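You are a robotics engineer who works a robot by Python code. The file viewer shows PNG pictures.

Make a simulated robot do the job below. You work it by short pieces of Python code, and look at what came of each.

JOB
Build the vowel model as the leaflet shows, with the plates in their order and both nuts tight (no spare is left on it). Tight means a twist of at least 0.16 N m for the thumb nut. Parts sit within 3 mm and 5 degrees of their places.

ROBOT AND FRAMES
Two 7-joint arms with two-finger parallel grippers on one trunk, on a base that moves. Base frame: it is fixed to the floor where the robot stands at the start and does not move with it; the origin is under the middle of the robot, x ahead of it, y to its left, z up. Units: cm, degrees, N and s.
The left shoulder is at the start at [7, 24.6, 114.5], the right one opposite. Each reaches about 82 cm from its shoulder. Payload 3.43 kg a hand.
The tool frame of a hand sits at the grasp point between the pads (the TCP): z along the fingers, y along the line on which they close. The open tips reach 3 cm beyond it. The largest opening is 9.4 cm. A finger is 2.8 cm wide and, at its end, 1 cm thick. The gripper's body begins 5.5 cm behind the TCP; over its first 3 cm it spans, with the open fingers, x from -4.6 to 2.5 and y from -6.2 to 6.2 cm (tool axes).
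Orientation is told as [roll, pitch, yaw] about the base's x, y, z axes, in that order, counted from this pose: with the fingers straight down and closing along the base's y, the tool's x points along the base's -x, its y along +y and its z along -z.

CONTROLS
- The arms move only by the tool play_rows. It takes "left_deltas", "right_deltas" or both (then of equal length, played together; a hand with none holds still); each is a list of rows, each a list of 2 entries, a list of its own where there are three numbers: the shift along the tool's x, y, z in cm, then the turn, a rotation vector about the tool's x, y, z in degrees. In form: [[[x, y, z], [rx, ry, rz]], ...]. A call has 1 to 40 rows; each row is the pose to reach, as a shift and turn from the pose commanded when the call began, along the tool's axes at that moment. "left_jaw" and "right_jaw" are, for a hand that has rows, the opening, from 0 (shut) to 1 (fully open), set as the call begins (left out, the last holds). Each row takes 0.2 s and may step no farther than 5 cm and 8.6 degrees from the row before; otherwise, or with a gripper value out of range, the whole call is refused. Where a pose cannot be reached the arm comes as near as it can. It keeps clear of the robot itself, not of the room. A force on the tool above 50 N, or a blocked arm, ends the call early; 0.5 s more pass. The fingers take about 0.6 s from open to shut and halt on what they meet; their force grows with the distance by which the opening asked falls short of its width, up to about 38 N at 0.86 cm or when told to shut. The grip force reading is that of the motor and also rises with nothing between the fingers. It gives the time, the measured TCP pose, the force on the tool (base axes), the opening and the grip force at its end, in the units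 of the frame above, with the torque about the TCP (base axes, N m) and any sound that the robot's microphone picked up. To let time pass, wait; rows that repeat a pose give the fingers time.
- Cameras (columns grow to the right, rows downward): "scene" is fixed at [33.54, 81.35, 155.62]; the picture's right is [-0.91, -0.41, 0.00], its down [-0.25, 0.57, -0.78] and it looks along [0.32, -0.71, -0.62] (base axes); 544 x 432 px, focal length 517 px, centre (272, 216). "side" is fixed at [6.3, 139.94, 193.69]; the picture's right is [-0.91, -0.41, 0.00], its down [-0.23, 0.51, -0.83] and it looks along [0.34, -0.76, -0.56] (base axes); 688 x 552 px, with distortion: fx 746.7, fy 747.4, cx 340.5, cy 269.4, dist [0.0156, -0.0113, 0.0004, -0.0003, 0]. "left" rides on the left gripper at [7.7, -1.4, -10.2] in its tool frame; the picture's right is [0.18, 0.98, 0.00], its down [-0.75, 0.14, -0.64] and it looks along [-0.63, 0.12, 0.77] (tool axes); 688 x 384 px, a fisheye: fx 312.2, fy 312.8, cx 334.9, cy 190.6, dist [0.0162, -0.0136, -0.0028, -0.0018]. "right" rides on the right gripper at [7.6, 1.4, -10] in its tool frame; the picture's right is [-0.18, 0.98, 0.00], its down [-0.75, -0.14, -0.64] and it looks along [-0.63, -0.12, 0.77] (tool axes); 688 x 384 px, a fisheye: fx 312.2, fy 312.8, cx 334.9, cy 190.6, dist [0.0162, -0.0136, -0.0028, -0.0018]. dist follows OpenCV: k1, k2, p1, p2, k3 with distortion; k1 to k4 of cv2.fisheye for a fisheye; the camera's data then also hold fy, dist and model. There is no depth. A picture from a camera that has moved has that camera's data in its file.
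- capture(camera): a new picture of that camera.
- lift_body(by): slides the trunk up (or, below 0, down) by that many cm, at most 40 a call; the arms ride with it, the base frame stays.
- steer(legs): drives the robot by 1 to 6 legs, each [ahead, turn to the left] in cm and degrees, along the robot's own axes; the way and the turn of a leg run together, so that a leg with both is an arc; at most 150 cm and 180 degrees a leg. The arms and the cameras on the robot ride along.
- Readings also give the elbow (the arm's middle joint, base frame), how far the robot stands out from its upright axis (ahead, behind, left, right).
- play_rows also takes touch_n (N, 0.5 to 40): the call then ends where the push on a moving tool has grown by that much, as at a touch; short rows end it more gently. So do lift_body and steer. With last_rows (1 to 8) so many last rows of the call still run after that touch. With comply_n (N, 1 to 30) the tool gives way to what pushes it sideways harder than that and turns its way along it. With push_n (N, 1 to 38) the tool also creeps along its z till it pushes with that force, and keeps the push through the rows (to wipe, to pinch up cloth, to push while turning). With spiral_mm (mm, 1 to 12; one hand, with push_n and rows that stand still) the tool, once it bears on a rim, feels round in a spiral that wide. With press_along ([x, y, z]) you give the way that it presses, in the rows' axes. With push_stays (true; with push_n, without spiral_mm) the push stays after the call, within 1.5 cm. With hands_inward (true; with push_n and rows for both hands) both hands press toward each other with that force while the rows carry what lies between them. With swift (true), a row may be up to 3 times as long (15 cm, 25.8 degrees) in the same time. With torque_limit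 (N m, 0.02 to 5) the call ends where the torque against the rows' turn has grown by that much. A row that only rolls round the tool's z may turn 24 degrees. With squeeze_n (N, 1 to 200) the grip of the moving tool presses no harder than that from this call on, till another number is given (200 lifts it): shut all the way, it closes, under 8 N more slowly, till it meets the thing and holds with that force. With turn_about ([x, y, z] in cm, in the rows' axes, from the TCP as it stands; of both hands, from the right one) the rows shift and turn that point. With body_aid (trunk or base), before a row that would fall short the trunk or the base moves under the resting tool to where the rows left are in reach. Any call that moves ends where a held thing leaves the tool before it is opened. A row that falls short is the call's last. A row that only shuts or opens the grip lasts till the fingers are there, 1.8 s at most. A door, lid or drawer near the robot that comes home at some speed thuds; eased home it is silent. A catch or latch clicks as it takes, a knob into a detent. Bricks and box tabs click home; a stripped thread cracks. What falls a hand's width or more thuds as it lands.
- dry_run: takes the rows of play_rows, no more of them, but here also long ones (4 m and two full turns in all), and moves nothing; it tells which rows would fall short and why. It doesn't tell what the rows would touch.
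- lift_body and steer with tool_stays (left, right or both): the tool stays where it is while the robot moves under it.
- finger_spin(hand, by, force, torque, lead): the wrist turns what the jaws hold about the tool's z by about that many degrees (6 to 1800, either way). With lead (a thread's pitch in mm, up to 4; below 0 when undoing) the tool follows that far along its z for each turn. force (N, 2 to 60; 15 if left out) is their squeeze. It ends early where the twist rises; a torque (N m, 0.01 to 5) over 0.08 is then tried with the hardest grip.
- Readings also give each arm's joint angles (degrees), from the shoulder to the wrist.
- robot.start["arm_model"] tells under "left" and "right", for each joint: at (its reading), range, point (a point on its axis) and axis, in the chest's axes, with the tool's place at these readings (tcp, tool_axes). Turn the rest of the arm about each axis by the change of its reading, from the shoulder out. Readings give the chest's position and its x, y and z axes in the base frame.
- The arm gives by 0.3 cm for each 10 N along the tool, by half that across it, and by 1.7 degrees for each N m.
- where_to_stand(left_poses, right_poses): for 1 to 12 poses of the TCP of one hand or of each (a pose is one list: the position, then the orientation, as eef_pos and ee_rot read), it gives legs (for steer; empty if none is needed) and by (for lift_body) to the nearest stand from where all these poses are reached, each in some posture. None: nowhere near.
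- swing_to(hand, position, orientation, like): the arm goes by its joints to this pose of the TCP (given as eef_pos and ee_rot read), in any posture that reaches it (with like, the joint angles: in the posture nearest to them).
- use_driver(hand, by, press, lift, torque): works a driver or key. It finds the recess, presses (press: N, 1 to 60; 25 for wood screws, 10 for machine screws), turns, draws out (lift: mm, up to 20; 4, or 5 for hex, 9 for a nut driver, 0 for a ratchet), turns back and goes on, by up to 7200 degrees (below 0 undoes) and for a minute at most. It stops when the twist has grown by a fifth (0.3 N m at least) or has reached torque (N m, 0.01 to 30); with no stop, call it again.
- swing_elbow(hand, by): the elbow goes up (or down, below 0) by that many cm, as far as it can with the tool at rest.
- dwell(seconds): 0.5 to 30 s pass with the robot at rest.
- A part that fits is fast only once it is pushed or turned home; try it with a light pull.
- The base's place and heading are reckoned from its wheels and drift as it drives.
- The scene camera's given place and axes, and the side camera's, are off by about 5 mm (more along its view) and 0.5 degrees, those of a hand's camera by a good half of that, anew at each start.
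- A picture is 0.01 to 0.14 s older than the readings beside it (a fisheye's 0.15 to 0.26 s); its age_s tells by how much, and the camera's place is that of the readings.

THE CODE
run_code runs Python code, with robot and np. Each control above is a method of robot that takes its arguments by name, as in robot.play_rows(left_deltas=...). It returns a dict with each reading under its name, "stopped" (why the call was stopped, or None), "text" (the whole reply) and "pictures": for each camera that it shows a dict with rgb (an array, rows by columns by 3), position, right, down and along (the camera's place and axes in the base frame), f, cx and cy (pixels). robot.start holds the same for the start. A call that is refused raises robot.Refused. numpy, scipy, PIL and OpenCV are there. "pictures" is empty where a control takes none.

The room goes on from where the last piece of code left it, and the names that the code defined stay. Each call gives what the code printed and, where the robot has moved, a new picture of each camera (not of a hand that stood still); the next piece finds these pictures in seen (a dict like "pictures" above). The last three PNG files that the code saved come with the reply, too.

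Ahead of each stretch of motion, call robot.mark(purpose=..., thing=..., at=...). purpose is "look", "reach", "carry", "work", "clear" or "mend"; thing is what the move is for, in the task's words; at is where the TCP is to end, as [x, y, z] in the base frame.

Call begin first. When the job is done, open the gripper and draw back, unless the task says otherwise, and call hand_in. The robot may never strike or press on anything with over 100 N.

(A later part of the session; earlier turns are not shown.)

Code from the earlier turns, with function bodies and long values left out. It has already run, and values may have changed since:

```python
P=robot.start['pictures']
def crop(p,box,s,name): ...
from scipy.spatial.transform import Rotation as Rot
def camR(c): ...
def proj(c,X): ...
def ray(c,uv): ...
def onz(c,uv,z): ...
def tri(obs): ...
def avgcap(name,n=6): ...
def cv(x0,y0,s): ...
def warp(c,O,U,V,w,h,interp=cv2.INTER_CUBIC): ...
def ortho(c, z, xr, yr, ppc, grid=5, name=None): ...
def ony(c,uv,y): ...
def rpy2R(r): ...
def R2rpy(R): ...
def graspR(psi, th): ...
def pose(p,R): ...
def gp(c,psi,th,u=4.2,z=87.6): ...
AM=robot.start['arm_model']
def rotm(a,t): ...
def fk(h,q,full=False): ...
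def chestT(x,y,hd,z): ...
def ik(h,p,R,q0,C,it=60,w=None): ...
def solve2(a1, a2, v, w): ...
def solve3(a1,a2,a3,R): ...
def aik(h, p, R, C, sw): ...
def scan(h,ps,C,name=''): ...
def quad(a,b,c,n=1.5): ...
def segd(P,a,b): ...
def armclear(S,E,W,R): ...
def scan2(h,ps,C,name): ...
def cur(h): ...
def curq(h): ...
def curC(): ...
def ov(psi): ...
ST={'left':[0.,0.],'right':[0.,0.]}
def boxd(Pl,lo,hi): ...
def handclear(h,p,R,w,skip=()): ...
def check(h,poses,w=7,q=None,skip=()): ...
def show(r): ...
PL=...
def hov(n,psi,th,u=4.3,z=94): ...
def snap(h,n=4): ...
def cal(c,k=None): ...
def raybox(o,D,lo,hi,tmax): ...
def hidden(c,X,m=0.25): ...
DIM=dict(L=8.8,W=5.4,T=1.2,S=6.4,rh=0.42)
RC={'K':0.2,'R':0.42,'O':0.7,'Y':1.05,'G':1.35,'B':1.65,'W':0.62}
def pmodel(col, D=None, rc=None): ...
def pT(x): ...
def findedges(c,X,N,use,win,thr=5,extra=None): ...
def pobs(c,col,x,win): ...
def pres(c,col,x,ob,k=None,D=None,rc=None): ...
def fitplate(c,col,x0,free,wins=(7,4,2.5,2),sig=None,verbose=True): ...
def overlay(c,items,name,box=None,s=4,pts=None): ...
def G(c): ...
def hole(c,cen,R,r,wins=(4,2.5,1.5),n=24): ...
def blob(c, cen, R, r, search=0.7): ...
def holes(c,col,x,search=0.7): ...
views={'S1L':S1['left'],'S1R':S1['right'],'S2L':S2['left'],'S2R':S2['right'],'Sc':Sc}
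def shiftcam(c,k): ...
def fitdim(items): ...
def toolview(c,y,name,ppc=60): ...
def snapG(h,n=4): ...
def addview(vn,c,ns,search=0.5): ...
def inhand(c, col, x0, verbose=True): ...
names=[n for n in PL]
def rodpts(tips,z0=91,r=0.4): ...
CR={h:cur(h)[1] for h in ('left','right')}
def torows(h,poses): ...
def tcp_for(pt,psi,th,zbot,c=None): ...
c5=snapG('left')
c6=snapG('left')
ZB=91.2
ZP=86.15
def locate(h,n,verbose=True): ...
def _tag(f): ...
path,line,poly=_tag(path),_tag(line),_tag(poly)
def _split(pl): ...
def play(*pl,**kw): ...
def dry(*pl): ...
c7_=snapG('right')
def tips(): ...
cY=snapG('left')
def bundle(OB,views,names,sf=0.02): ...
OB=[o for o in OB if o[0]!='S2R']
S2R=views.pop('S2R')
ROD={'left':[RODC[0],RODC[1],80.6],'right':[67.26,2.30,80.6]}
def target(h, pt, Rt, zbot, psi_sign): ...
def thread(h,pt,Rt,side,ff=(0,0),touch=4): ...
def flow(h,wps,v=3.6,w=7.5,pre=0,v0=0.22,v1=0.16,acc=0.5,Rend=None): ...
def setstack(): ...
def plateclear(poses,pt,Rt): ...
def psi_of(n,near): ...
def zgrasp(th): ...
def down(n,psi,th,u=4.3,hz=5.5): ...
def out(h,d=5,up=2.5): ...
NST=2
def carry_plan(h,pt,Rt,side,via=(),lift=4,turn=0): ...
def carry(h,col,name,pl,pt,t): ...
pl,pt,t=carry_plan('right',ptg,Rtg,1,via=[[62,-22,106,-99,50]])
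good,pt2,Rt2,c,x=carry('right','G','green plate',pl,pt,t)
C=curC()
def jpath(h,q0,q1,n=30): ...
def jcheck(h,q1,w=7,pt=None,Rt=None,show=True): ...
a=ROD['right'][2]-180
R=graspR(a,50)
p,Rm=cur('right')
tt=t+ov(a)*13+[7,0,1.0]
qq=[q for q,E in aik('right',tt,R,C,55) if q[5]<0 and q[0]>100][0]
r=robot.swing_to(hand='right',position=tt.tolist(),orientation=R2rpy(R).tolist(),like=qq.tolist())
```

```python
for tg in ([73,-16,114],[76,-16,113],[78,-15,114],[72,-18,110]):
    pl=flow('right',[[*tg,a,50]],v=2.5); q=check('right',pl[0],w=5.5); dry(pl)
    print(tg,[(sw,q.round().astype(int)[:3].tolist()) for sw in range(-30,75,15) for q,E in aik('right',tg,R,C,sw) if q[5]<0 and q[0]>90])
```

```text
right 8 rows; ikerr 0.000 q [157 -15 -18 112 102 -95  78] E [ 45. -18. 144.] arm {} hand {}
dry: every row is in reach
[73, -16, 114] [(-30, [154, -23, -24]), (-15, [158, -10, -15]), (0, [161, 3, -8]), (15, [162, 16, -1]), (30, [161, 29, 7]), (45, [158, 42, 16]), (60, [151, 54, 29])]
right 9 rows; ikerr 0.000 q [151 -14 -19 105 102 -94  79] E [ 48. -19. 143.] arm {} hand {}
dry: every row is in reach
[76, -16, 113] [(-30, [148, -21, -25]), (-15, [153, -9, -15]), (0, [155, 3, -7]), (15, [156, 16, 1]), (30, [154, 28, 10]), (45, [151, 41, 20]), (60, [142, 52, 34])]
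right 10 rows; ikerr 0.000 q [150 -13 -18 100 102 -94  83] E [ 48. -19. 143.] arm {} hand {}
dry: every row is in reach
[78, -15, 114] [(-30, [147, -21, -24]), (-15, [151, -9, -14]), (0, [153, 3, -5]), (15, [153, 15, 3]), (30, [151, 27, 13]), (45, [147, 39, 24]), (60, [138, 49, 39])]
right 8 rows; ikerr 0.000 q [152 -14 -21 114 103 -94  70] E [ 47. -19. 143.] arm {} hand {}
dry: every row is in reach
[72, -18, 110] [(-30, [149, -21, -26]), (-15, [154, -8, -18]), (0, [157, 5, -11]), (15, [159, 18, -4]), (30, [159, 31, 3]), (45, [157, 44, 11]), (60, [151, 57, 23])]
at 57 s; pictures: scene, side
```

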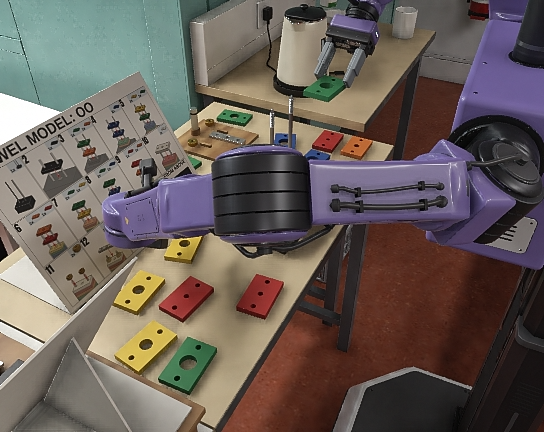

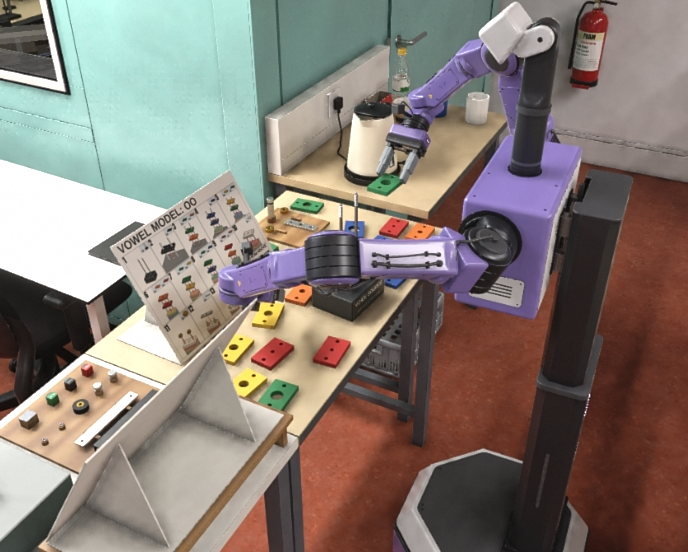

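```python
robot.mark(purpose='mend',thing='green plate',at=[74,-17,114])
r=play(flow('right',[[74,-17,114,a,50]],v=2.5))
tt=np.array([72.5,-14.0,119.2])
qq=[q for q,E in aik('right',tt,R,curC(),62) if q[5]<0 and q[0]>100][0]; print(tt,qq.round()); jcheck('right',qq,5.5,pt2,Rt2)
```

```text
R t=59.4 [73.81, -17.22, 113.73] err [-0.19 -0.22 -0.27] [0.12 0.11 0.35] F [-0.4, 0.2, -0.5] T [-0.04, -0.03, 0.01] w 5.49 38.2 q [156, -9, -16, 109, 95, -91, 78] E [45, -21, 145] cz 119.51
[ 72.5 -14.  119.2] [153.  53.  35. 111.   0. -57. 132.]
  arm {} hand {}
[[  74.  -17.  114.   -0.   50.  -99.]
 [  72.  -16.  112.  -14.   48. -108.]
 [  70.  -15.  111.  -23.   46. -111.]
 [  69.  -14.  111.  -26.   44. -111.]
 [  68.  -13.  112.  -25.   44. -108.]
 [  69.  -13.  113.  -20.   44. -105.]
 [  70.  -13.  115.  -13.   46. -102.]
 [  72.  -14.  118.   -3.   49. -100.]]
   plate clearance {'rods': 3.1}
at 59 s; pictures: scene, right, side
```

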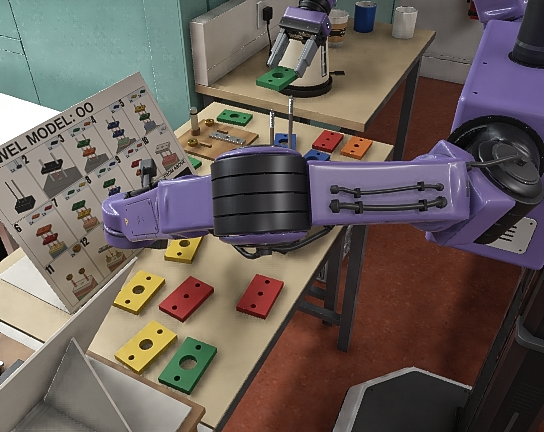

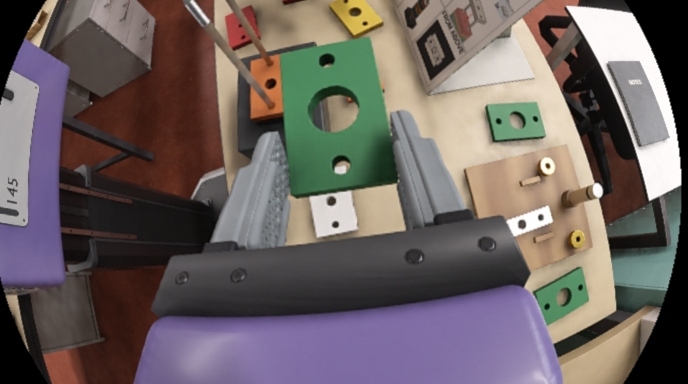

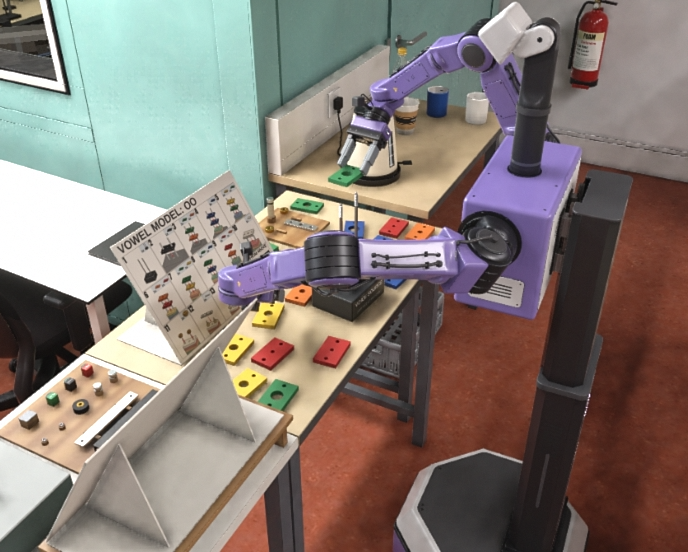

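```python
tt=np.array([73.5,-15.5,119.0])
qq=[q for q,E in aik('right',tt,R,curC(),62) if q[5]<0 and q[0]>100][0]; jcheck('right',qq,5.5,pt2,Rt2,show=False)
robot.mark(purpose='mend',thing='green plate',at=tt.tolist())
r=robot.swing_to(hand='right',position=tt.tolist(),orientation=R2rpy(R).tolist(),like=qq.tolist()); LAST=r; show(r)
CR['right']=R.copy(); ST['right']=[a,50]
```

```text
arm {} hand {}
   plate clearance {'rods': 3.9}
t 62.0 stopped: None | chest [24.49, 0.05, 119.55] []
  left [81.09, 20.35, 95.03] [0.2, 50.0, 103.2] F [-0.6, 0.1, 0.1] T [0.0, 0.0, 0.01] w 7.14 0.1 q [114, 47, 33, 88, 12, -46, 91] E [52.0, 44.0, 126.0]
  right [73.56, -15.56, 118.91] [0.0, 49.9, -99.1] F [0.3, -0.5, -0.9] T [-0.02, -0.01, 0.01] w 5.49 37.8 q [152, 53, 34, 108, 2, -60, 130] E [42.0, -47.0, 135.0]
at 62 s; pictures: scene, right, side
```

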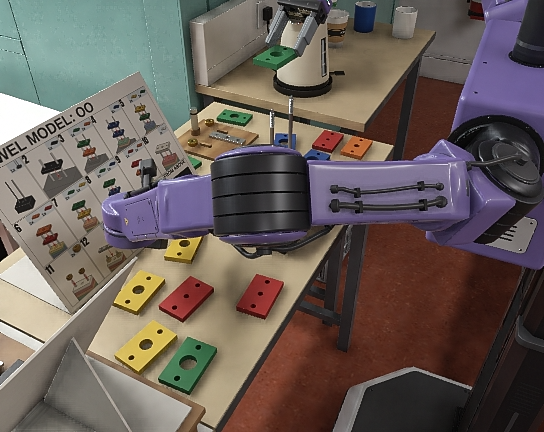

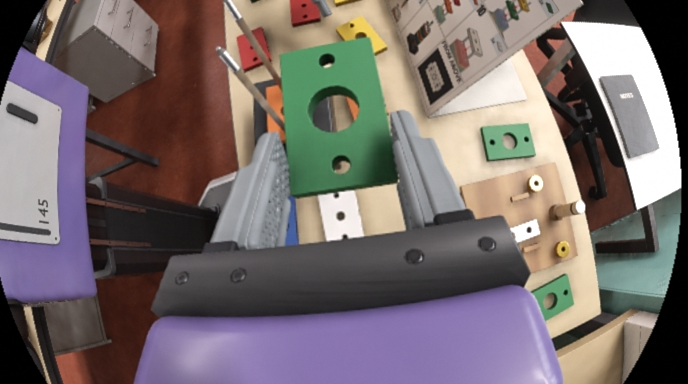

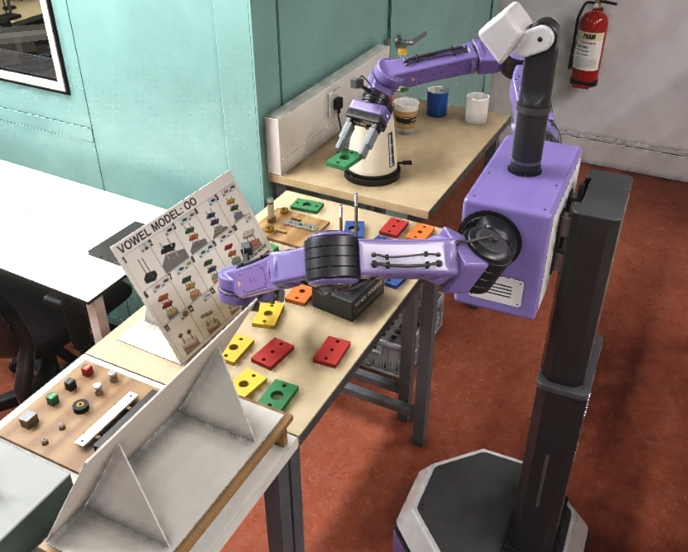

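```python
def check(h,poses,w=7,q=None,skip=(),verbose=True):
    global CK
    C=curC(); q=curq(h) if q is None else q; best={}; bh={}; me=0; rg=np.array(AM[h]['range']); mg=np.full(7,999.); mj=0
    for i,(p,R) in enumerate(poses):
        q1,e=ik(h,p,R,q,C); mj=max(mj,np.abs(q1-q).max()); q=q1; me=max(me,e); _,_,pts,_=fk(h,q,True); pw=pts@C[1].T+C[0]; mg=np.minimum(mg,np.minimum(q-rg[:,0],rg[:,1]-q))
        for k,d in armclear(pw[1],pw[3],pw[5],R).items(): best[k]=min(best.get(k,99),d)
        for k,d in handclear(h,p,R,w,skip).items(): bh[k]=min(bh.get(k,99),round(d,1))
    CK=dict(err=me,arm=best,hand=bh,mg=mg,q=q)
    if verbose: print(' plan',h,len(poses),'rows; ikerr %.3f'%me,'q',q.round().astype(int),'margin J%d %.0f'%(mg.argmin()+1,mg.min()),'maxstep %.0f'%mj,'E',pw[3].round(),'arm',{k:float(d) for k,d in best.items() if d<7},'hand',{k:float(d) for k,d in bh.items() if d<4})
    return q
def go(pl,w=7,armmin=2.0,handmin=0.6,skip=('stack','base'),**kw):
    h=pl[2]; check(h,pl[0],w=w)
    assert CK['err']<0.01,'ik'; assert min(v for k,v in CK['arm'].items())>=armmin,'arm clearance'
    assert min(v for k,v in CK['hand'].items() if k not in skip)>=handmin,'hand clearance'
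    t=robot.dry_run(**{h+'_deltas':torows(h,pl[0])})['text']; assert t.startswith('every row'),t
    r=play(pl,**kw); assert 'out of reach' not in r['text'],'fell short'
    assert 'touch_n' in kw or not r['stopped'],'stopped'
    return r
def thread(h,pt,Rt,side,ff=(0,0),touch=4):
    zb=ZB+1.2*NST; p1,R,a=target(h,pt,Rt,114.15,side); p2,_,_=target(h,pt,Rt,zb-0.35,side); p2[:2]+=ff
    p,Rm=cur(h); assert np.linalg.norm((p-p1)[:2])<0.6 and -0.1<(p-p1)[2]<2,'not over the tips'
    pl=poly(h,[p1,p2],0.62,R=R); pl=(pl[0],[a,ST[h][1]],h)
    r=go(pl,w=5.5,touch_n=touch); p,Rm=cur(h); e=p+Rm@pt
    print('   plate bottom %.2f (expected %.2f), centre'%(e[2]-1.2,zb),e[:2].round(2)); return abs(e[2]-1.2-zb)<0.3
def carry(h,col,name,pl,pt,t,**kw):
    robot.mark(purpose='carry',thing=name,at=[t[0],t[1],t[2]-114.9+ZB+1.2*NST])
    r=go(pl,w=5.5,**{h+'_jaw':0.0},**kw); c=snapG(h); x,pt2,Rt2=inhand(c,col,[*(c['tp']+c['tR']@pt),ROD[h][2]])
    good=abs(r[h+'_gripper_width']-5.47)<0.12 and np.linalg.norm(pt2-pt)<0.25 and abs(x[5])<2.5 and abs(x[4])<2
    return good,pt2,Rt2,c,x
c=snapG('right'); x,pt2,Rt2=inhand(c,'G',[*(c['tp']+c['tR']@pt2),80.8])
t,R,a=target('right',pt2,Rt2,114.9,1)
pl=flow('right',[[*(t+ov(a)*3.5+[1.5,0,0.9]),a,50],[*t,a,50]],v0=0.35,v1=0.25); plateclear(pl[0],pt2,Rt2)
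good,pt2,Rt2,c,x=carry('right','G','green plate',pl,pt2,t); print(good)
if good: ok=thread('right',pt2,Rt2,1)
```

```text
plate G [ 74.06 -11.16 117.03  81.3    0.27   0.27] bias 0.02 holes [-1, 0] n 37 cost 0.9 in tool [ 1.41 -0.2   4.6 ]
   plate clearance {'rods': 1.1}
 plan right 7 rows; ikerr 0.000 q [153  40  42 122   0 -35 135] margin J1 14 maxstep 5 E [ 44. -42. 140.] arm {} hand {'rods': 2.8}
R t=63.9 [66.72, -2.06, 118.13] err [0.03 0.06 0.16] [ 0.1  -0.02 -0.22] F [0.3, 1.2, -1.4] T [-0.03, 0.0, 0.02] w 5.49 38.1 q [154, 39, 41, 122, 1, -35, 134] E [44, -41, 140] cz 119.41
plate G [ 67.29   2.3  116.06  80.67   0.37   0.23] bias 0.02 holes [0, 1] n 38 cost 1.2 in tool [ 1.23 -0.18  4.7 ]
True
 plan right 36 rows; ikerr 0.000 q [119  38  40 122 -16  -7 110] margin J1 17 maxstep 1 E [ 54. -41. 129.] arm {'rods': 5.8} hand {'rods': 1.8, 'base': 2.4, 'stack': 0.2}
R t=73.4 [66.67, -2.13, 96.9] err [ 0.   -0.05  0.37] [ 0.19 -0.1  -0.05] F [0.1, -0.3, 0.4] T [0.02, -0.08, -0.05] w 5.49 38.4 q [120, 38, 40, 123, -14, -7, 108] E [53, -41, 130] cz 119.43
   ! ["stopped in row 36 (right hand): the force on the tool changed by as much as was asked; the commanded pose now lies on the row's line, as far along as the tool got"]
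   plate bottom 93.64 (expected 93.60), centre [67.24  2.23]
at 73 s; pictures: scene, right, side
```

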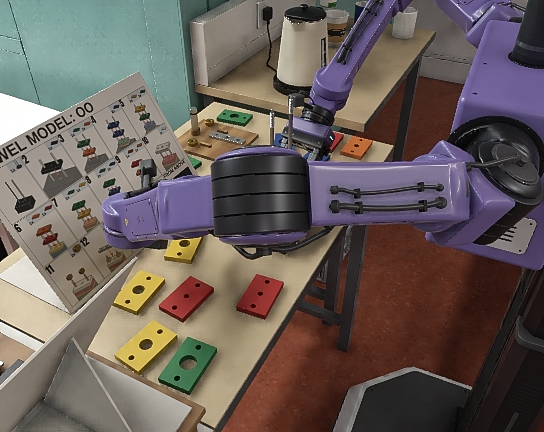

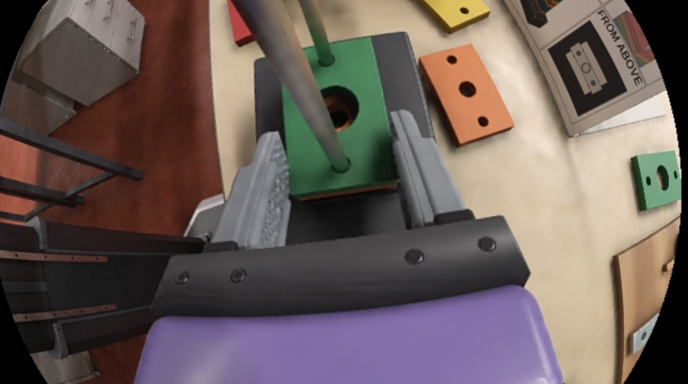

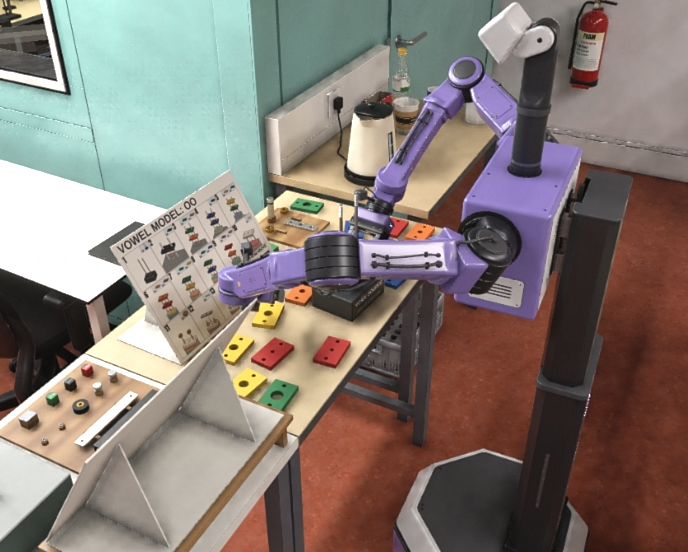

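```python
import copy,contextlib
@contextlib.contextmanager
def sim():
    global LAST,ST,CR,NST
    sv=(LAST,copy.deepcopy(ST),copy.deepcopy(CR),NST); LAST={k:v for k,v in LAST.items()}
    try: yield
    finally: LAST,ST,CR,NST=sv; setstack()
def adv(pl,w=7):
    h=pl[2]; q=check(h,pl[0],w=w); p,R=pl[0][-1]; LAST[h+'_eef_pos']=p; LAST[h+'_ee_rot']=R2rpy(R); LAST[h+'_joint angles']=q; CR[h]=R; ST[h]=list(pl[1])
def ptnom(th,u=4.3): 
    return graspR(0,th).T@np.array([-u,0,86.17-zgrasp(th)])
def carry_plan(h,pt,side,via=(),lift=4,turn=0,off=((9.5,0,0.6),(3.5,0,1.4))):
    th=ST[h][1]; a=ROD[h][2]-180*side; R=graspR(a,th)
    t=np.array([ROD[h][0],ROD[h][1],114.9+1.2])-R@pt; p,_=cur(h); a+=turn
    W=[[*(p+[0,0,lift]),*ST[h]]]+[list(v) for v in via]+[[*(t+ov(a)*u+[lx,0,dz]),a,th] for u,lx,dz in off]+[[*t,a,th]]
    pl=flow(h,W,pre=1,v0=0.35,v1=0.25); plateclear(pl[0][3:],pt,R.T@pT([0,0,0,a])[1]); return pl,pt,t
def simthread(h,pt,side):
    global NST
    a=ST[h][0]; R=graspR(*ST[h]); p=np.array([ROD[h][0],ROD[h][1],ZB+1.2*NST+1.2])-R@pt
    adv(poly(h,[p],0.62,R=R),5.5); NST+=1; setstack()
def pick_plan(h,n,near,th,via=(),u=4.3,first=True,hz=5.5):
    ps=psi_of(n,near); W=down(n,ps,th,u,hz)
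    return flow(h,([out(h)] if first else [])+[list(v) for v in via]+W,pre=1 if first else 0),W[-1]
NST=3; setstack(); h='right'
with sim():
    print('B2'); adv(pick_plan(h,'B2',-100,50,via=[[68,-21,98,-98,50]])[0])
    pl,pt,t=carry_plan(h,ptnom(50),1,via=[[71,-20,106,-99,50]],off=((9.5,4,0.6),(3.5,1.5,1.4))); adv(pl,5.5); simthread(h,pt,1)
    print('B1'); adv(pick_plan(h,'B1',-100,50,via=[[63,-13,99,-100,50]])[0])
    pl,pt,t=carry_plan(h,ptnom(50),1,via=[[66,-15,102,-99,50]],off=((9.5,4,0.6),(3.5,1.5,1.4))); adv(pl,5.5); simthread(h,pt,1)
    print('G3'); adv(pick_plan(h,'G3',-180,50,via=[[78,-22,102,-135,50]])[0])
    pl,pt,t=carry_plan(h,ptnom(50),1,via=[[84,-27,103,-150,50]],off=((9.5,5,0.6),(3.5,1.5,1.4))); adv(pl,5.5); simthread(h,pt,1)
```

```text
B2
 plan right 14 rows; ikerr 0.000 q [115  69  26 102  -4 -49  83] margin J4 16 maxstep 8 E [ 43. -51. 122.] arm {'rtable': 6.3, 'rods': 5.8} hand {'rods': 1.8, 'base': 2.7, 'stack': 0.6}
   plate clearance {'rods': 1.1}
 plan right 16 rows; ikerr 0.000 q [154  39  41 122   2 -35 134] margin J1 12 maxstep 8 E [ 44. -41. 140.] arm {'rtable': 6.3} hand {'rods': 3.0}
 plan right 33 rows; ikerr 0.000 q [122  38  39 123 -14  -8 110] margin J1 17 maxstep 1 E [ 53. -41. 130.] arm {'rods': 5.7} hand {'rods': 1.6, 'base': 3.8, 'stack': 0.4}
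B1
 plan right 12 rows; ikerr 0.000 q [118  69  20 130 -29 -16  93] margin J4 7 maxstep 11 E [ 43. -51. 122.] arm {'rods': 5.7} hand {'rods': 1.6, 'base': 3.8, 'stack': 0.7}
   plate clearance {'rods': 1.1, 'base': 3.2, 'stack': 4.6}
 plan right 16 rows; ikerr 0.000 q [154  38  41 122   3 -35 132] margin J4 9 maxstep 11 E [ 44. -41. 140.] arm {} hand {'rods': 3.0}
 plan right 31 rows; ikerr 0.000 q [124  38  39 124 -12  -9 110] margin J1 16 maxstep 1 E [ 53. -41. 131.] arm {'rods': 5.7} hand {'rods': 1.6, 'stack': 0.4}
G3
 plan right 20 rows; ikerr 0.000 q [107  36  23  76  -3  13 132] margin J4 15 maxstep 7 E [ 55. -41. 124.] arm {'rtable': 6.5, 'rods': 5.7} hand {'rtable': 2.3, 'rods': 1.6, 'stack': 0.6}
   plate clearance {'rods': 1.1}
 plan right 20 rows; ikerr 0.000 q [156  37  39 122   7 -34 129] margin J1 10 maxstep 8 E [ 43. -41. 141.] arm {'rtable': 6.5} hand {'rtable': 2.3, 'rods': 3.0}
 plan right 29 rows; ikerr 0.000 q [127  37  38 125  -6 -10 107] margin J1 15 maxstep 1 E [ 52. -41. 132.] arm {'rods': 5.7} hand {'rods': 1.6, 'stack': 0.4}
at 73 s; pictures: none, as the robot has not moved
```

```python
def pick(h,n,name,pl,g,**kw):
    robot.mark(purpose='reach',thing=name,at=g[:3])
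    r=go(pl,**{h+'_jaw':0.76},**kw); c=snapG(h); x,pt,Rt=inhand(c,n[0],[*PL[n][:2],ZP,PL[n][2]])
    dz=r[h+'_eef_pos'][2]-g[2]; F=np.linalg.norm(r[h+'_force'])
    good=abs(pt[1])<0.45 and -0.2<dz<0.25 and F<5 and abs(pt[0]-ptnom(g[4],np.hypot(g[0]-PL[n][0],g[1]-PL[n][1]))[0])<0.45
    return good,pt,c
def cycle(h,n,name,near,th,side,pvia,cvia,off,u=4.3,first=True,turn=0,**kw):
    global NST
    pl,g=pick_plan(h,n,near,th,via=pvia,u=u,first=first)
    good,pt,c=pick(h,n,name,pl,g,**kw); assert good,'grasp pose'
    pl,pt,t=carry_plan(h,pt,side,via=cvia,off=off,turn=turn)
    good,pt2,Rt2,c,x=carry(h,n[0],name,pl,pt,t,**kw); assert good,'in hand'
    assert thread(h,pt2,Rt2,side),'not seated'
    NST+=1; setstack(); p,R=cur(h); e=p+R@pt2; ROD[h][0]+=0.4*(e[0]-ROD[h][0]); ROD[h][1]+=0.4*(e[1]-ROD[h][1]); print('stack',NST,np.round(ROD[h],2))
OFR=((9.5,4,0.6),(3.5,1.5,1.4))
cycle('right','B2','blue plate',-100,50,1,[[68,-21,98,-98,50]],[[71,-20,106,-99,50]],OFR)
```

```text
plan right 14 rows; ikerr 0.000 q [115  69  26 102  -4 -49  83] margin J4 16 maxstep 8 E [ 43. -51. 122.] arm {'rtable': 6.3, 'rods': 5.8} hand {'rods': 1.8, 'base': 2.7, 'stack': 0.6}
R t=76.8 [68.77, -27.94, 88.23] err [-0.2   0.04  0.08] [ 0.03  0.25 -0.  ] F [0.5, -0.5, 0.0] T [0.01, 0.02, -0.01] w 7.16 0.0 q [118, 69, 24, 102, -3, -49, 83] E [43, -51, 122] cz 119.24
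plate B [ 69.73 -23.65  86.16  82.24   0.36   0.17] bias 0.04 holes [-1, 0, 1] n 49 cost 0.5 in tool [1.23 0.41 4.68]
   plate clearance {'rods': 1.1}
 plan right 16 rows; ikerr 0.000 q [156  38  40 123   5 -35 132] margin J1 9 maxstep 8 E [ 43. -41. 140.] arm {'rtable': 6.4} hand {'rods': 2.6}
R t=80.7 [66.21, -2.03, 118.27] err [ 0.09 -0.06  0.11] [-0.11 -0.05  0.12] F [-0.2, 0.2, -0.5] T [0.01, 0.02, 0.02] w 5.5 37.9 q [155, 38, 41, 123, 3, -35, 133] E [44, -41, 140] cz 119.45
plate B [ 67.34   2.37 116.06  80.66  -0.07   0.03] bias 0.00 holes [] n 23 cost 0.2 in tool [1.23 0.41 4.88]
 plan right 34 rows; ikerr 0.000 q [122  38  39 124 -13  -8 109] margin J1 15 maxstep 1 E [ 53. -41. 130.] arm {'rods': 5.9} hand {'rods': 1.7, 'base': 3.7, 'stack': 0.2}
R t=82.1 [66.12, -2.13, 117.12] err [ 0.01 -0.   19.27] [ 0.   -0.    0.18] F [0.0, 0.4, 1.7] T [0.01, -0.02, 0.04] w 5.5 38.1 q [154, 39, 40, 124, 3, -33, 131] E [44, -41, 140] cz 119.44
   ! ["stopped in row 4 (right hand): the force on the tool changed by as much as was asked; the commanded pose now lies on the row's line, as far along as the tool got"]
   plate bottom 113.72 (expected 94.80), centre [67.23  2.28]
Traceback (most recent call last):
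  File "code43", line 17, in <module>
    cycle('right','B2','blue plate',-100,50,1,[[68,-21,98,-98,50]],[[71,-20,106,-99,50]],OFR)
    ~~~~~^^^^^^^^^^^^^^^^^^^^^^^^^^^^^^^^^^^^^^^^^^^^^^^^^^^^^^^^^^^^^^^^^^^^^^^^^^^^^^^^^^^^
  File "code43", line 14, in cycle
    assert thread(h,pt2,Rt2,side),'not seated'
           ~~~~~~^^^^^^^^^^^^^^^^
AssertionError: not seated
at 82 s; pictures: scene, right, side
```

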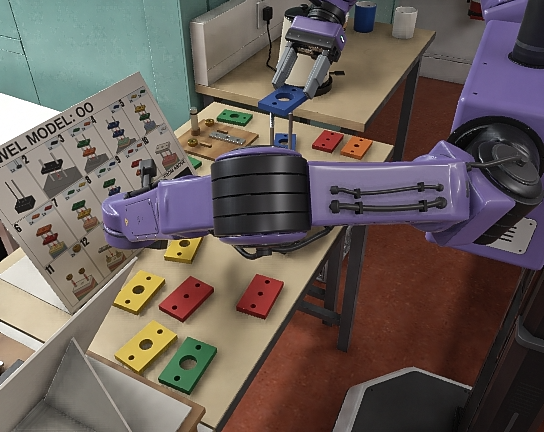

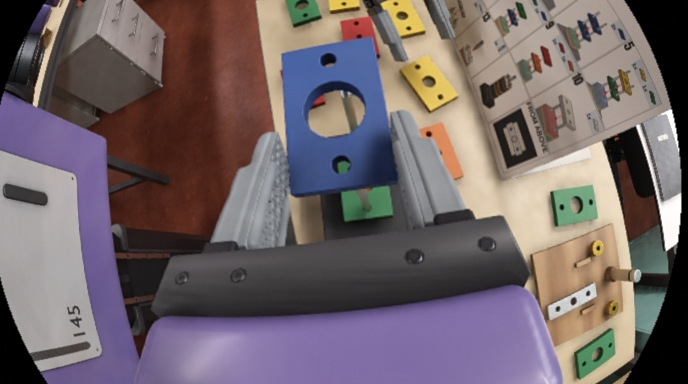

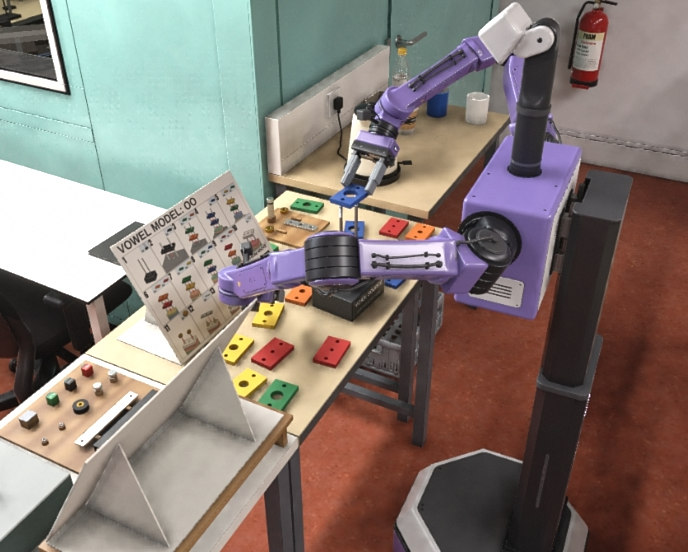

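```python
def inhand2(c,col,pt,yaw):
    # search over the sideways offset, keep the fit that finds the holes
    best=None
    for dy in (-0.2,0,0.2,pt[1]):
        x,p2,R2=inhand(c,col,[*(c['tp']+c['tR']@np.array([pt[0],dy,pt[2]])),yaw],verbose=False)
        p,R=pT(x); nh=0
        for s in (-1,0,1):
            X=p+R[:,0]*s*DIM['S']/2; o=hole(c,X,R,DIM['rh'] if s else RC[col],wins=(2,1.5))
            if o and np.linalg.norm(o[0]-proj(cal(c),X)[0])<1.0 and o[2]<0.8: nh+=1
        ob=pobs(c,col,x,2); res=pres(c,col,x,ob); sc_=(np.abs(res)<1.0).sum()
        if best is None or (nh,sc_)>best[0]: best=((nh,sc_),x,p2,R2)
    print('held',col,best[1].round(2),'holes,inliers',best[0],'in tool',best[2].round(2)); return best[1],best[2],best[3],best[0]
c=snapG('right'); x,pt2,Rt2,qual=inhand2(c,'B',np.array([1.23,0.41,4.68]),80.7)
overlay(c,[('B',x)],'a.png',box=(250,20,430,230),s=5,pts=tips())
```

```text
held B [ 66.75   2.31 115.17  80.61   0.29  -0.23] holes,inliers (3, np.int64(61)) in tool [ 1.39 -0.07  4.69]
at 82 s; pictures: a.png
```

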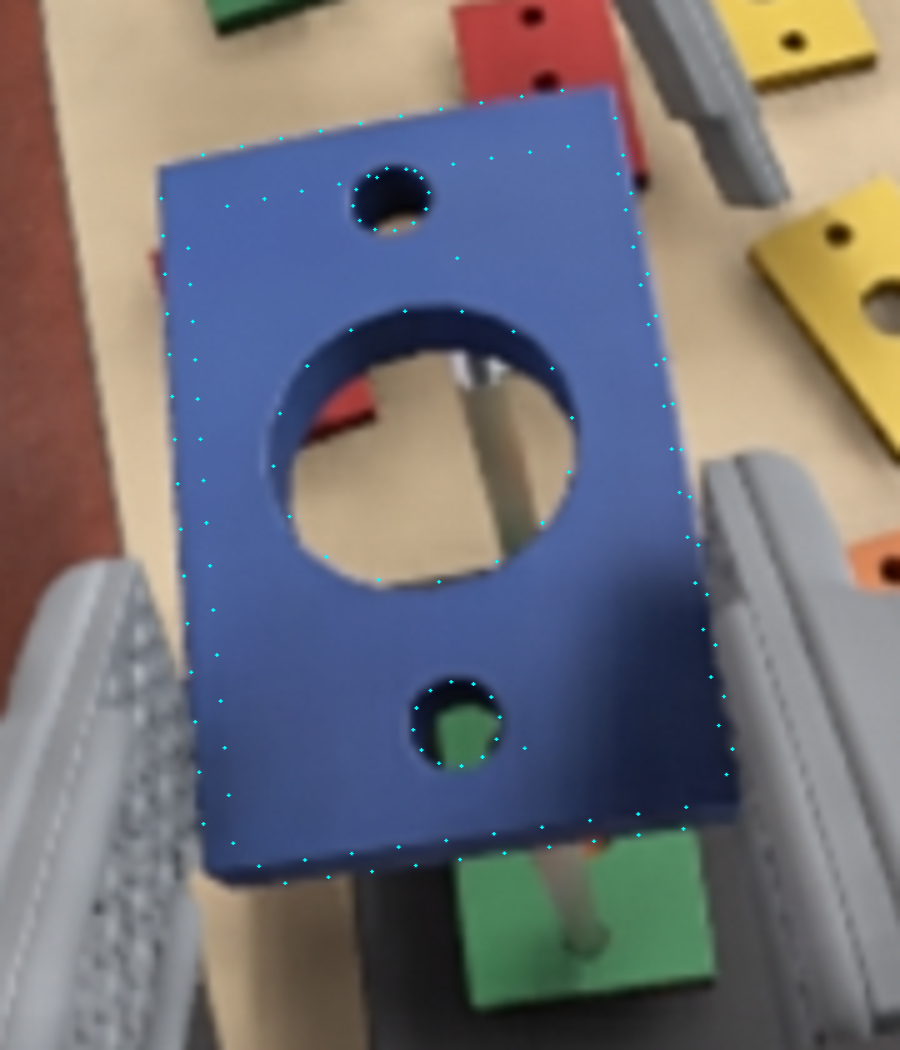

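```python
def zfix(c,pt_fit,pt_grasp):
    cc=cal(c); p=c['tp']+c['tR']@pt_fit; z=(c['tp']+c['tR']@pt_grasp)[2]; o=cc['position']
    return (o+(p-o)*(z-o[2])/(p[2]-o[2])-c['tp'])@c['tR']
def carry(h,col,name,pl,pt,t,**kw):
    robot.mark(purpose='carry',thing=name,at=[t[0],t[1],t[2]-114.9+ZB+1.2*NST])
    r=go(pl,w=5.5,**{h+'_jaw':0.0},**kw); c=snapG(h); x,pt2,Rt2,qual=inhand2(c,col,pt,ROD[h][2]); pt3=zfix(c,pt2,pt)
    good=abs(r[h+'_gripper_width']-5.47)<0.12 and np.linalg.norm((pt3-pt)[[0,2]])<0.15 and abs(pt3[1])<0.3 and abs(x[5])<2.5 and abs(x[4])<2 and qual[0]>=2
    print('   used',pt3.round(2)); return good,pt3,Rt2,c,x
_cp=carry_plan
def carry_plan(h,pt,*a,**k): return _cp(h,np.array([pt[0],-0.08 if h=='right' else 0,pt[2]]),*a,**k)
def thread(h,pt,Rt,side,ff=(0,0),touch=4,pre=()):
    zb=ZB+1.2*NST; p1,R,a=target(h,pt,Rt,114.15,side); p2,_,_=target(h,pt,Rt,zb-0.35,side); p2[:2]+=ff
    p,Rm=cur(h); assert np.linalg.norm((p-p1)[:2])<0.6 and -0.4<(p-p1)[2]<2,'not over the tips'
    pl=poly(h,list(pre)+[p1,p2],0.62,R=R); pl=(pl[0],[a,ST[h][1]],h)
    r=go(pl,w=5.5,touch_n=touch); p,Rm=cur(h); e=p+Rm@pt
    print('   plate bottom %.2f (expected %.2f), centre'%(e[2]-1.2,zb),e[:2].round(2)); return abs(e[2]-1.2-zb)<0.3
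def seated(h,pt2):
    global NST
    NST+=1; setstack(); p,R=cur(h); e=p+R@pt2; ROD[h][0]+=0.4*(e[0]-ROD[h][0]); ROD[h][1]+=0.4*(e[1]-ROD[h][1]); print('stack',NST,np.round(ROD[h],2))
pt3=zfix(c,pt2,np.array([1.23,0,4.68])); print(pt3)
robot.mark(purpose='mend',thing='blue plate',at=target('right',pt3,Rt2,ZB+1.2*NST,1)[0].tolist())
p,_=cur('right'); p1=target('right',pt3,Rt2,114.3,1)[0]
ok=thread('right',pt3,Rt2,1,pre=[np.r_[p[:2],p1[2]],p1])
if ok: seated('right',pt3)
```

```text
[ 1.33404764 -0.08509957  4.80399915]
 plan right 35 rows; ikerr 0.000 q [121  38  39 123 -12  -9 108] margin J1 15 maxstep 1 E [ 53. -41. 130.] arm {'rods': 5.9} hand {'rods': 1.9, 'base': 3.5, 'stack': 0.1}
R t=91.5 [66.6, -2.11, 98.17] err [-0.    0.1   0.45] [ 0.   -0.   -0.07] F [0.7, -0.2, 0.6] T [0.05, 0.02, 0.05] w 5.5 38.1 q [123, 37, 39, 123, -8, -9, 105] E [53, -41, 130] cz 119.44
   ! ["stopped in row 35 (right hand): the force on the tool changed by as much as was asked; the commanded pose now lies on the row's line, as far along as the tool got"]
   plate bottom 94.90 (expected 94.80), centre [67.23  2.38]
stack 4 [67.23  2.32 80.7 ]
at 91 s; pictures: scene, right, side
```

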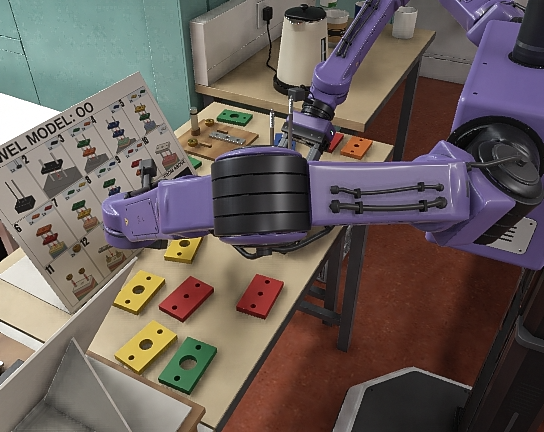

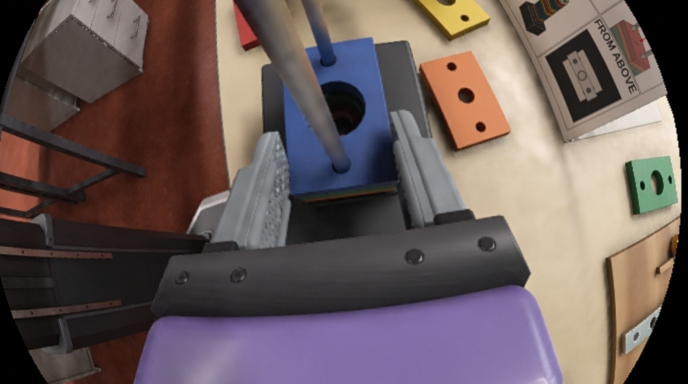

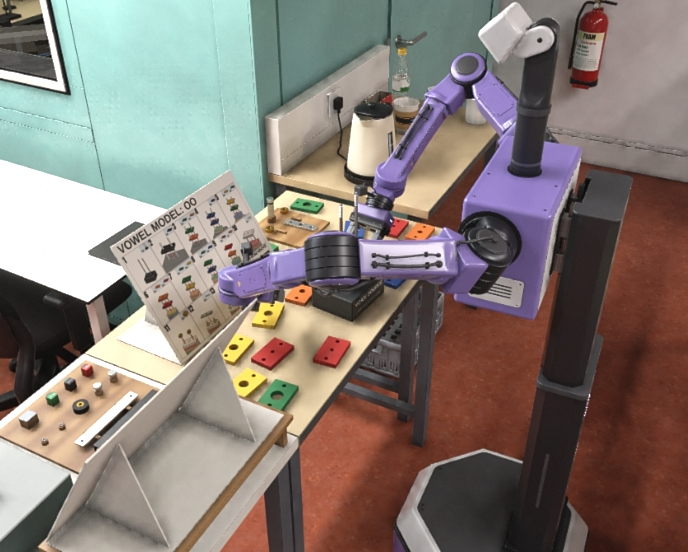

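```python
for n in ('B1','G3','G4','B3','O3','W','R3'): PL[n]=(PL[n][0]+0.1,PL[n][1]+0.08,PL[n][2])
cycle('right','B1','blue plate',-100,50,1,[[63,-13,100,-100,50]],[[66,-15,102,-99,50]],OFR)
```

```text
plan right 12 rows; ikerr 0.000 q [119  68  19 129 -23 -15  88] margin J4 7 maxstep 11 E [ 43. -51. 123.] arm {'rods': 5.8} hand {'rods': 1.8, 'stack': 0.7}
R t=94.6 [59.38, -15.94, 88.17] err [ 0.03 -0.07  0.02] [-0.08  0.14 -0.07] F [-0.2, -0.3, -0.2] T [0.05, -0.04, -0.01] w 7.21 0.0 q [121, 67, 17, 130, -21, -15, 86] E [43, -51, 123] cz 119.15
plate B [ 60.14 -11.87  86.09  79.91   0.14   0.35] bias 0.04 holes [-1, 0, 1] n 49 cost 0.8 in tool [1.08 0.03 4.51]
   plate clearance {'rods': 1.1, 'base': 3.3, 'stack': 4.8}
 plan right 16 rows; ikerr 0.000 q [157  35  38 122  10 -35 127] margin J1 8 maxstep 10 E [ 43. -40. 141.] arm {} hand {'rods': 3.1}
R t=98.6 [66.59, -1.59, 118.02] err [-0.05  0.19 -0.15] [-0.23 -0.16  0.17] F [0.3, -0.2, -0.9] T [0.01, 0.0, -0.01] w 5.48 38.6 q [157, 35, 38, 122, 10, -34, 127] E [43, -40, 141] cz 119.47
held B [ 67.19   2.75 116.25  81.16   0.22  -0.01] holes,inliers (3, np.int64(60)) in tool [ 1.48 -0.1   4.49]
   used [ 1.34 -0.13  4.81]
Traceback (most recent call last):
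  File "code46", line 3, in <module>
    cycle('right','B1','blue plate',-100,50,1,[[63,-13,100,-100,50]],[[66,-15,102,-99,50]],OFR)
    ~~~~~^^^^^^^^^^^^^^^^^^^^^^^^^^^^^^^^^^^^^^^^^^^^^^^^^^^^^^^^^^^^^^^^^^^^^^^^^^^^^^^^^^^^^^
  File "code43", line 13, in cycle
    good,pt2,Rt2,c,x=carry(h,n[0],name,pl,pt,t,**kw); assert good,'in hand'
                                                             ^^^^
AssertionError: in hand
at 99 s; pictures: scene, right, side
```

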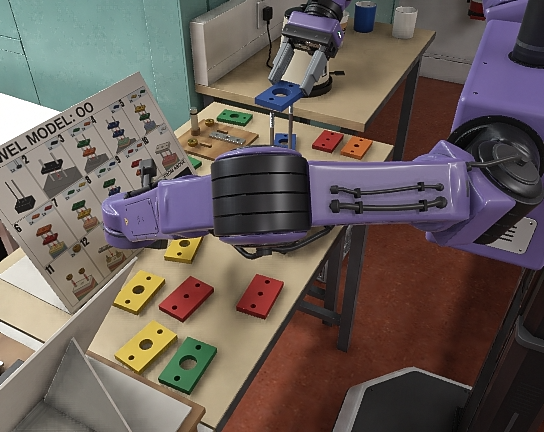

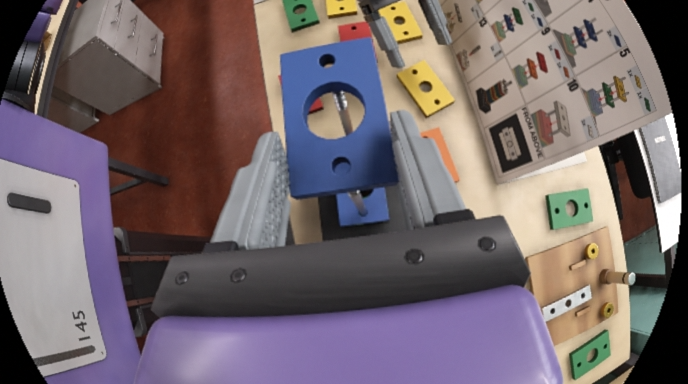

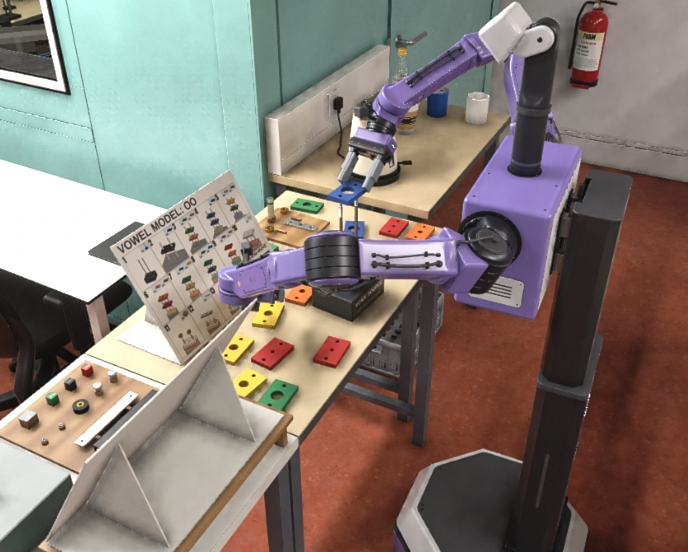

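```python
r=robot.capture(camera='right'); print(r.keys()); print(r['text'][:600])
c=snapG('right'); print('cam in tool',((c['position']-c['tp'])@c['tR']).round(2), ((c7_['position']-c7_['tp'])@c7_['tR']).round(2))
x,pt2,Rt2,qual=inhand2(c,'B',np.array([1.3,0,4.6]),80.7)
overlay(c,[('B',x)],'a.png',box=(250,20,430,230),s=5,pts=tips())
```

```text
dict_keys(['stopped', 'text', 'taken', 'pictures'])
taken
cam in tool [  7.82   1.34 -10.03] [  7.56   1.37 -10.03]
held B [ 67.19   2.75 116.26  81.18   0.23  -0.01] holes,inliers (3, np.int64(61)) in tool [ 1.48 -0.1   4.48]
at 99 s; pictures: a.png
```

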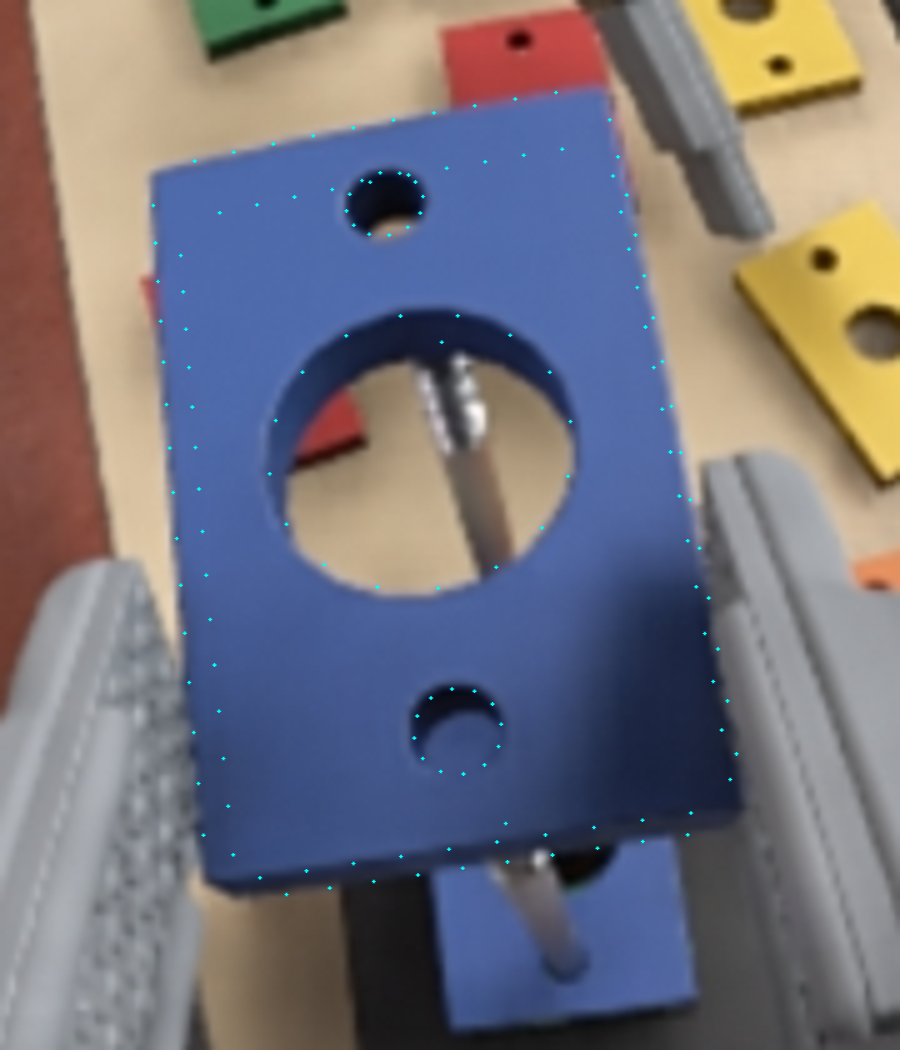

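```python
def cit(c,p,R): return np.r_[(c['position']-p)@R, np.degrees(Rot.from_matrix(R.T@camR(c).T).as_rotvec())].round(2)
for h in ('left','right'):
    print(h,'start',cit(P[h],np.array(robot.start[h+'_eef_pos']),rpy2R(robot.start[h+'_ee_rot'])))
print('LAST pics',list(LAST['pictures']),list(seen))
for h in LAST['pictures']:
    if h in('left','right'): print(h,'last',cit(LAST['pictures'][h],*cur(h)))
for n,v in list(views.items())+[('S2R',S2R),('c5',c5),('c6',c6)]:
    if 'hand' in v: print(n,cit(v,v['tp'],v['tR']))
```

```text
left start [  7.91  -1.53  -9.99 -33.23 -27.59  76.  ]
right start [  7.59   1.54 -10.02 -28.89 -35.    95.95]
LAST pics [] ['scene', 'right', 'left', 'side']
S1L [  7.58  -1.45 -10.21 -33.21 -27.6   75.99]
S1R [  7.73   1.59  -9.99 -28.93 -34.93  96.05]
S2L [  7.68  -1.33 -10.29 -33.26 -27.44  75.99]
S3L [  7.68  -1.43 -10.21 -33.31 -27.43  75.97]
S4L [  7.67  -1.36 -10.18 -33.25 -27.63  76.  ]
S5R [  7.68   1.28 -10.03 -28.91 -35.04  95.97]
S6R [  7.56   1.37 -10.03 -28.89 -34.87  96.02]
S7L [  7.65  -1.44 -10.25 -33.25 -27.64  75.94]
S2R [  7.76   1.36 -10.08 -28.94 -34.99  95.97]
c5 [  7.77  -1.34 -10.26 -33.19 -27.55  75.91]
c6 [  7.63  -1.43 -10.16 -33.35 -27.6   75.96]
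at 99 s; pictures: none, as the robot has not moved
```

```python
c2=snapG('left')
print(cY['position'],c2['position'],seen['left']['position'],cY['tp'],c2['tp']); print(cit(cY,cY['tp'],cY['tR']),cit(c2,c2['tp'],c2['tR']))
for cc in (cY,c2):
    H=holes(cc,'Y',[*PL['Y1'][:2],ZP,PL['Y1'][2]]); print({k:v[0].round(2) for k,v in H.items()},onz(cal(cc),[v[0] for v in H.values()],ZP).mean(0).round(2))
print(seen['right']['position'],c['position'],seen['right']['age_s'],c['age_s'])
# where do the resting plates appear from the present right view?
for n in ('Y1','G4','G3','Y2'):
    H=holes(c,n[0],[*PL[n][:2],ZP,PL[n][2]])
    if len(H)==2: print(n,onz(cal(c),[v[0] for v in H.values()],ZP).mean(0).round(2),np.round(PL[n],2))
```

```text
[ 81.84  23.53 107.47] [ 81.83  23.53 107.47] [ 81.83  23.53 107.47] [81.07 20.34 95.03] [81.07 20.35 95.04]
[  7.65  -1.44 -10.25 -33.25 -27.64  75.94] [  7.64  -1.43 -10.24 -33.19 -27.67  75.87]
{-1: array([327.87, 105.81]), 1: array([315.65, 188.65])} [82.28 16.41 86.15]
{-1: array([328.07, 105.67]), 1: array([316.08, 188.63])} [82.25 16.39 86.15]
[ 67.46  -4.38 130.47] [ 67.46  -4.38 130.47] 0.212 0.212
Y1 [82.21 16.62 86.15] [ 82.13  16.36 102.69]
Y2 [83.16 31.12 86.15] [83.1  30.78 89.14]
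at 99 s; pictures: none, as the robot has not moved
```

```python
print(addview('c5',c5,['O2','B3','G4','G3']),addview('c6',c6,['O2','B3','G4','G3']),addview('cB',c,['Y1','Y2','G4','G3','G1','R2','Y3'][:6]))
NOM={'left':np.array([7.7,-1.4,-10.2]),'right':np.array([7.6,1.4,-10.0])}
NOMR={h:Rot.from_matrix([v['tR'].T@camR(v).T for v in views.values() if v.get('hand')==h]).mean().as_matrix() for h in NOM}
def renom(c,rot=False):
    if 'hand' not in c: return c
    d=dict(c); d['position']=c['tp']+c['tR']@NOM[c['hand']]
    if rot: M=c['tR']@NOMR[c['hand']]; d['right'],d['down'],d['along']=M[:,0],M[:,1],M[:,2]
    return d
for nm,vs in (('as given',views),('pos from tcp',{k:renom(v) for k,v in views.items()}),('all from tcp',{k:renom(v,True) for k,v in views.items()})):
    print(nm); o=bundle(OB,vs,names,1e-5); print(o[0].round(2),o[1].round(2),round(o[2],2),'dv rms',np.sqrt((o[5][[i for i,k in enumerate(vs) if k!='Sc']]**2).mean(0)).round(3))
```

```text
7 5 7
as given
cost 45.50445453298624 sd [0.085 0.06  0.09  0.07  0.079 0.066 0.077 0.052 0.087 0.062 0.078 0.069 0.083 0.011 0.    0.   ]
rms [0.07, 0.07, 0.07, 0.13, 0.08, 0.11, 0.08, 0.12, 0.04, 0.07, 0.06, 0.09]
[ 0.13  0.16 -0.3   0.24 -0.03  0.15] [ 0.66 -0.01 -1.    0.05  0.15  0.22] 86.22 dv rms [0.026 0.033 0.047 0.049 0.038 0.029]
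pos from tcp
cost 44.95653691983399 sd [0.083 0.06  0.094 0.07  0.079 0.065 0.076 0.052 0.085 0.062 0.079 0.068 0.082 0.011 0.    0.   ]
rms [0.07, 0.06, 0.09, 0.13, 0.09, 0.1, 0.06, 0.12, 0.04, 0.09, 0.07, 0.07]
[-0.04  0.07 -0.22  0.28  0.02  0.09] [ 0.61  0.03 -0.93  0.07  0.16  0.14] 86.03 dv rms [0.021 0.043 0.048 0.04  0.039 0.031]
all from tcp
cost 43.69980652805057 sd [0.082 0.061 0.094 0.07  0.079 0.065 0.076 0.051 0.085 0.063 0.078 0.068 0.082 0.011 0.    0.   ]
rms [0.07, 0.06, 0.1, 0.13, 0.09, 0.1, 0.04, 0.11, 0.05, 0.09, 0.07, 0.08]
[-0.05  0.08 -0.19  0.32 -0.01  0.12] [ 0.57  0.05 -0.93  0.06  0.2   0.14] 86.0 dv rms [0.027 0.038 0.047 0.034 0.027 0.04 ]
at 99 s; pictures: none, as the robot has not moved
```

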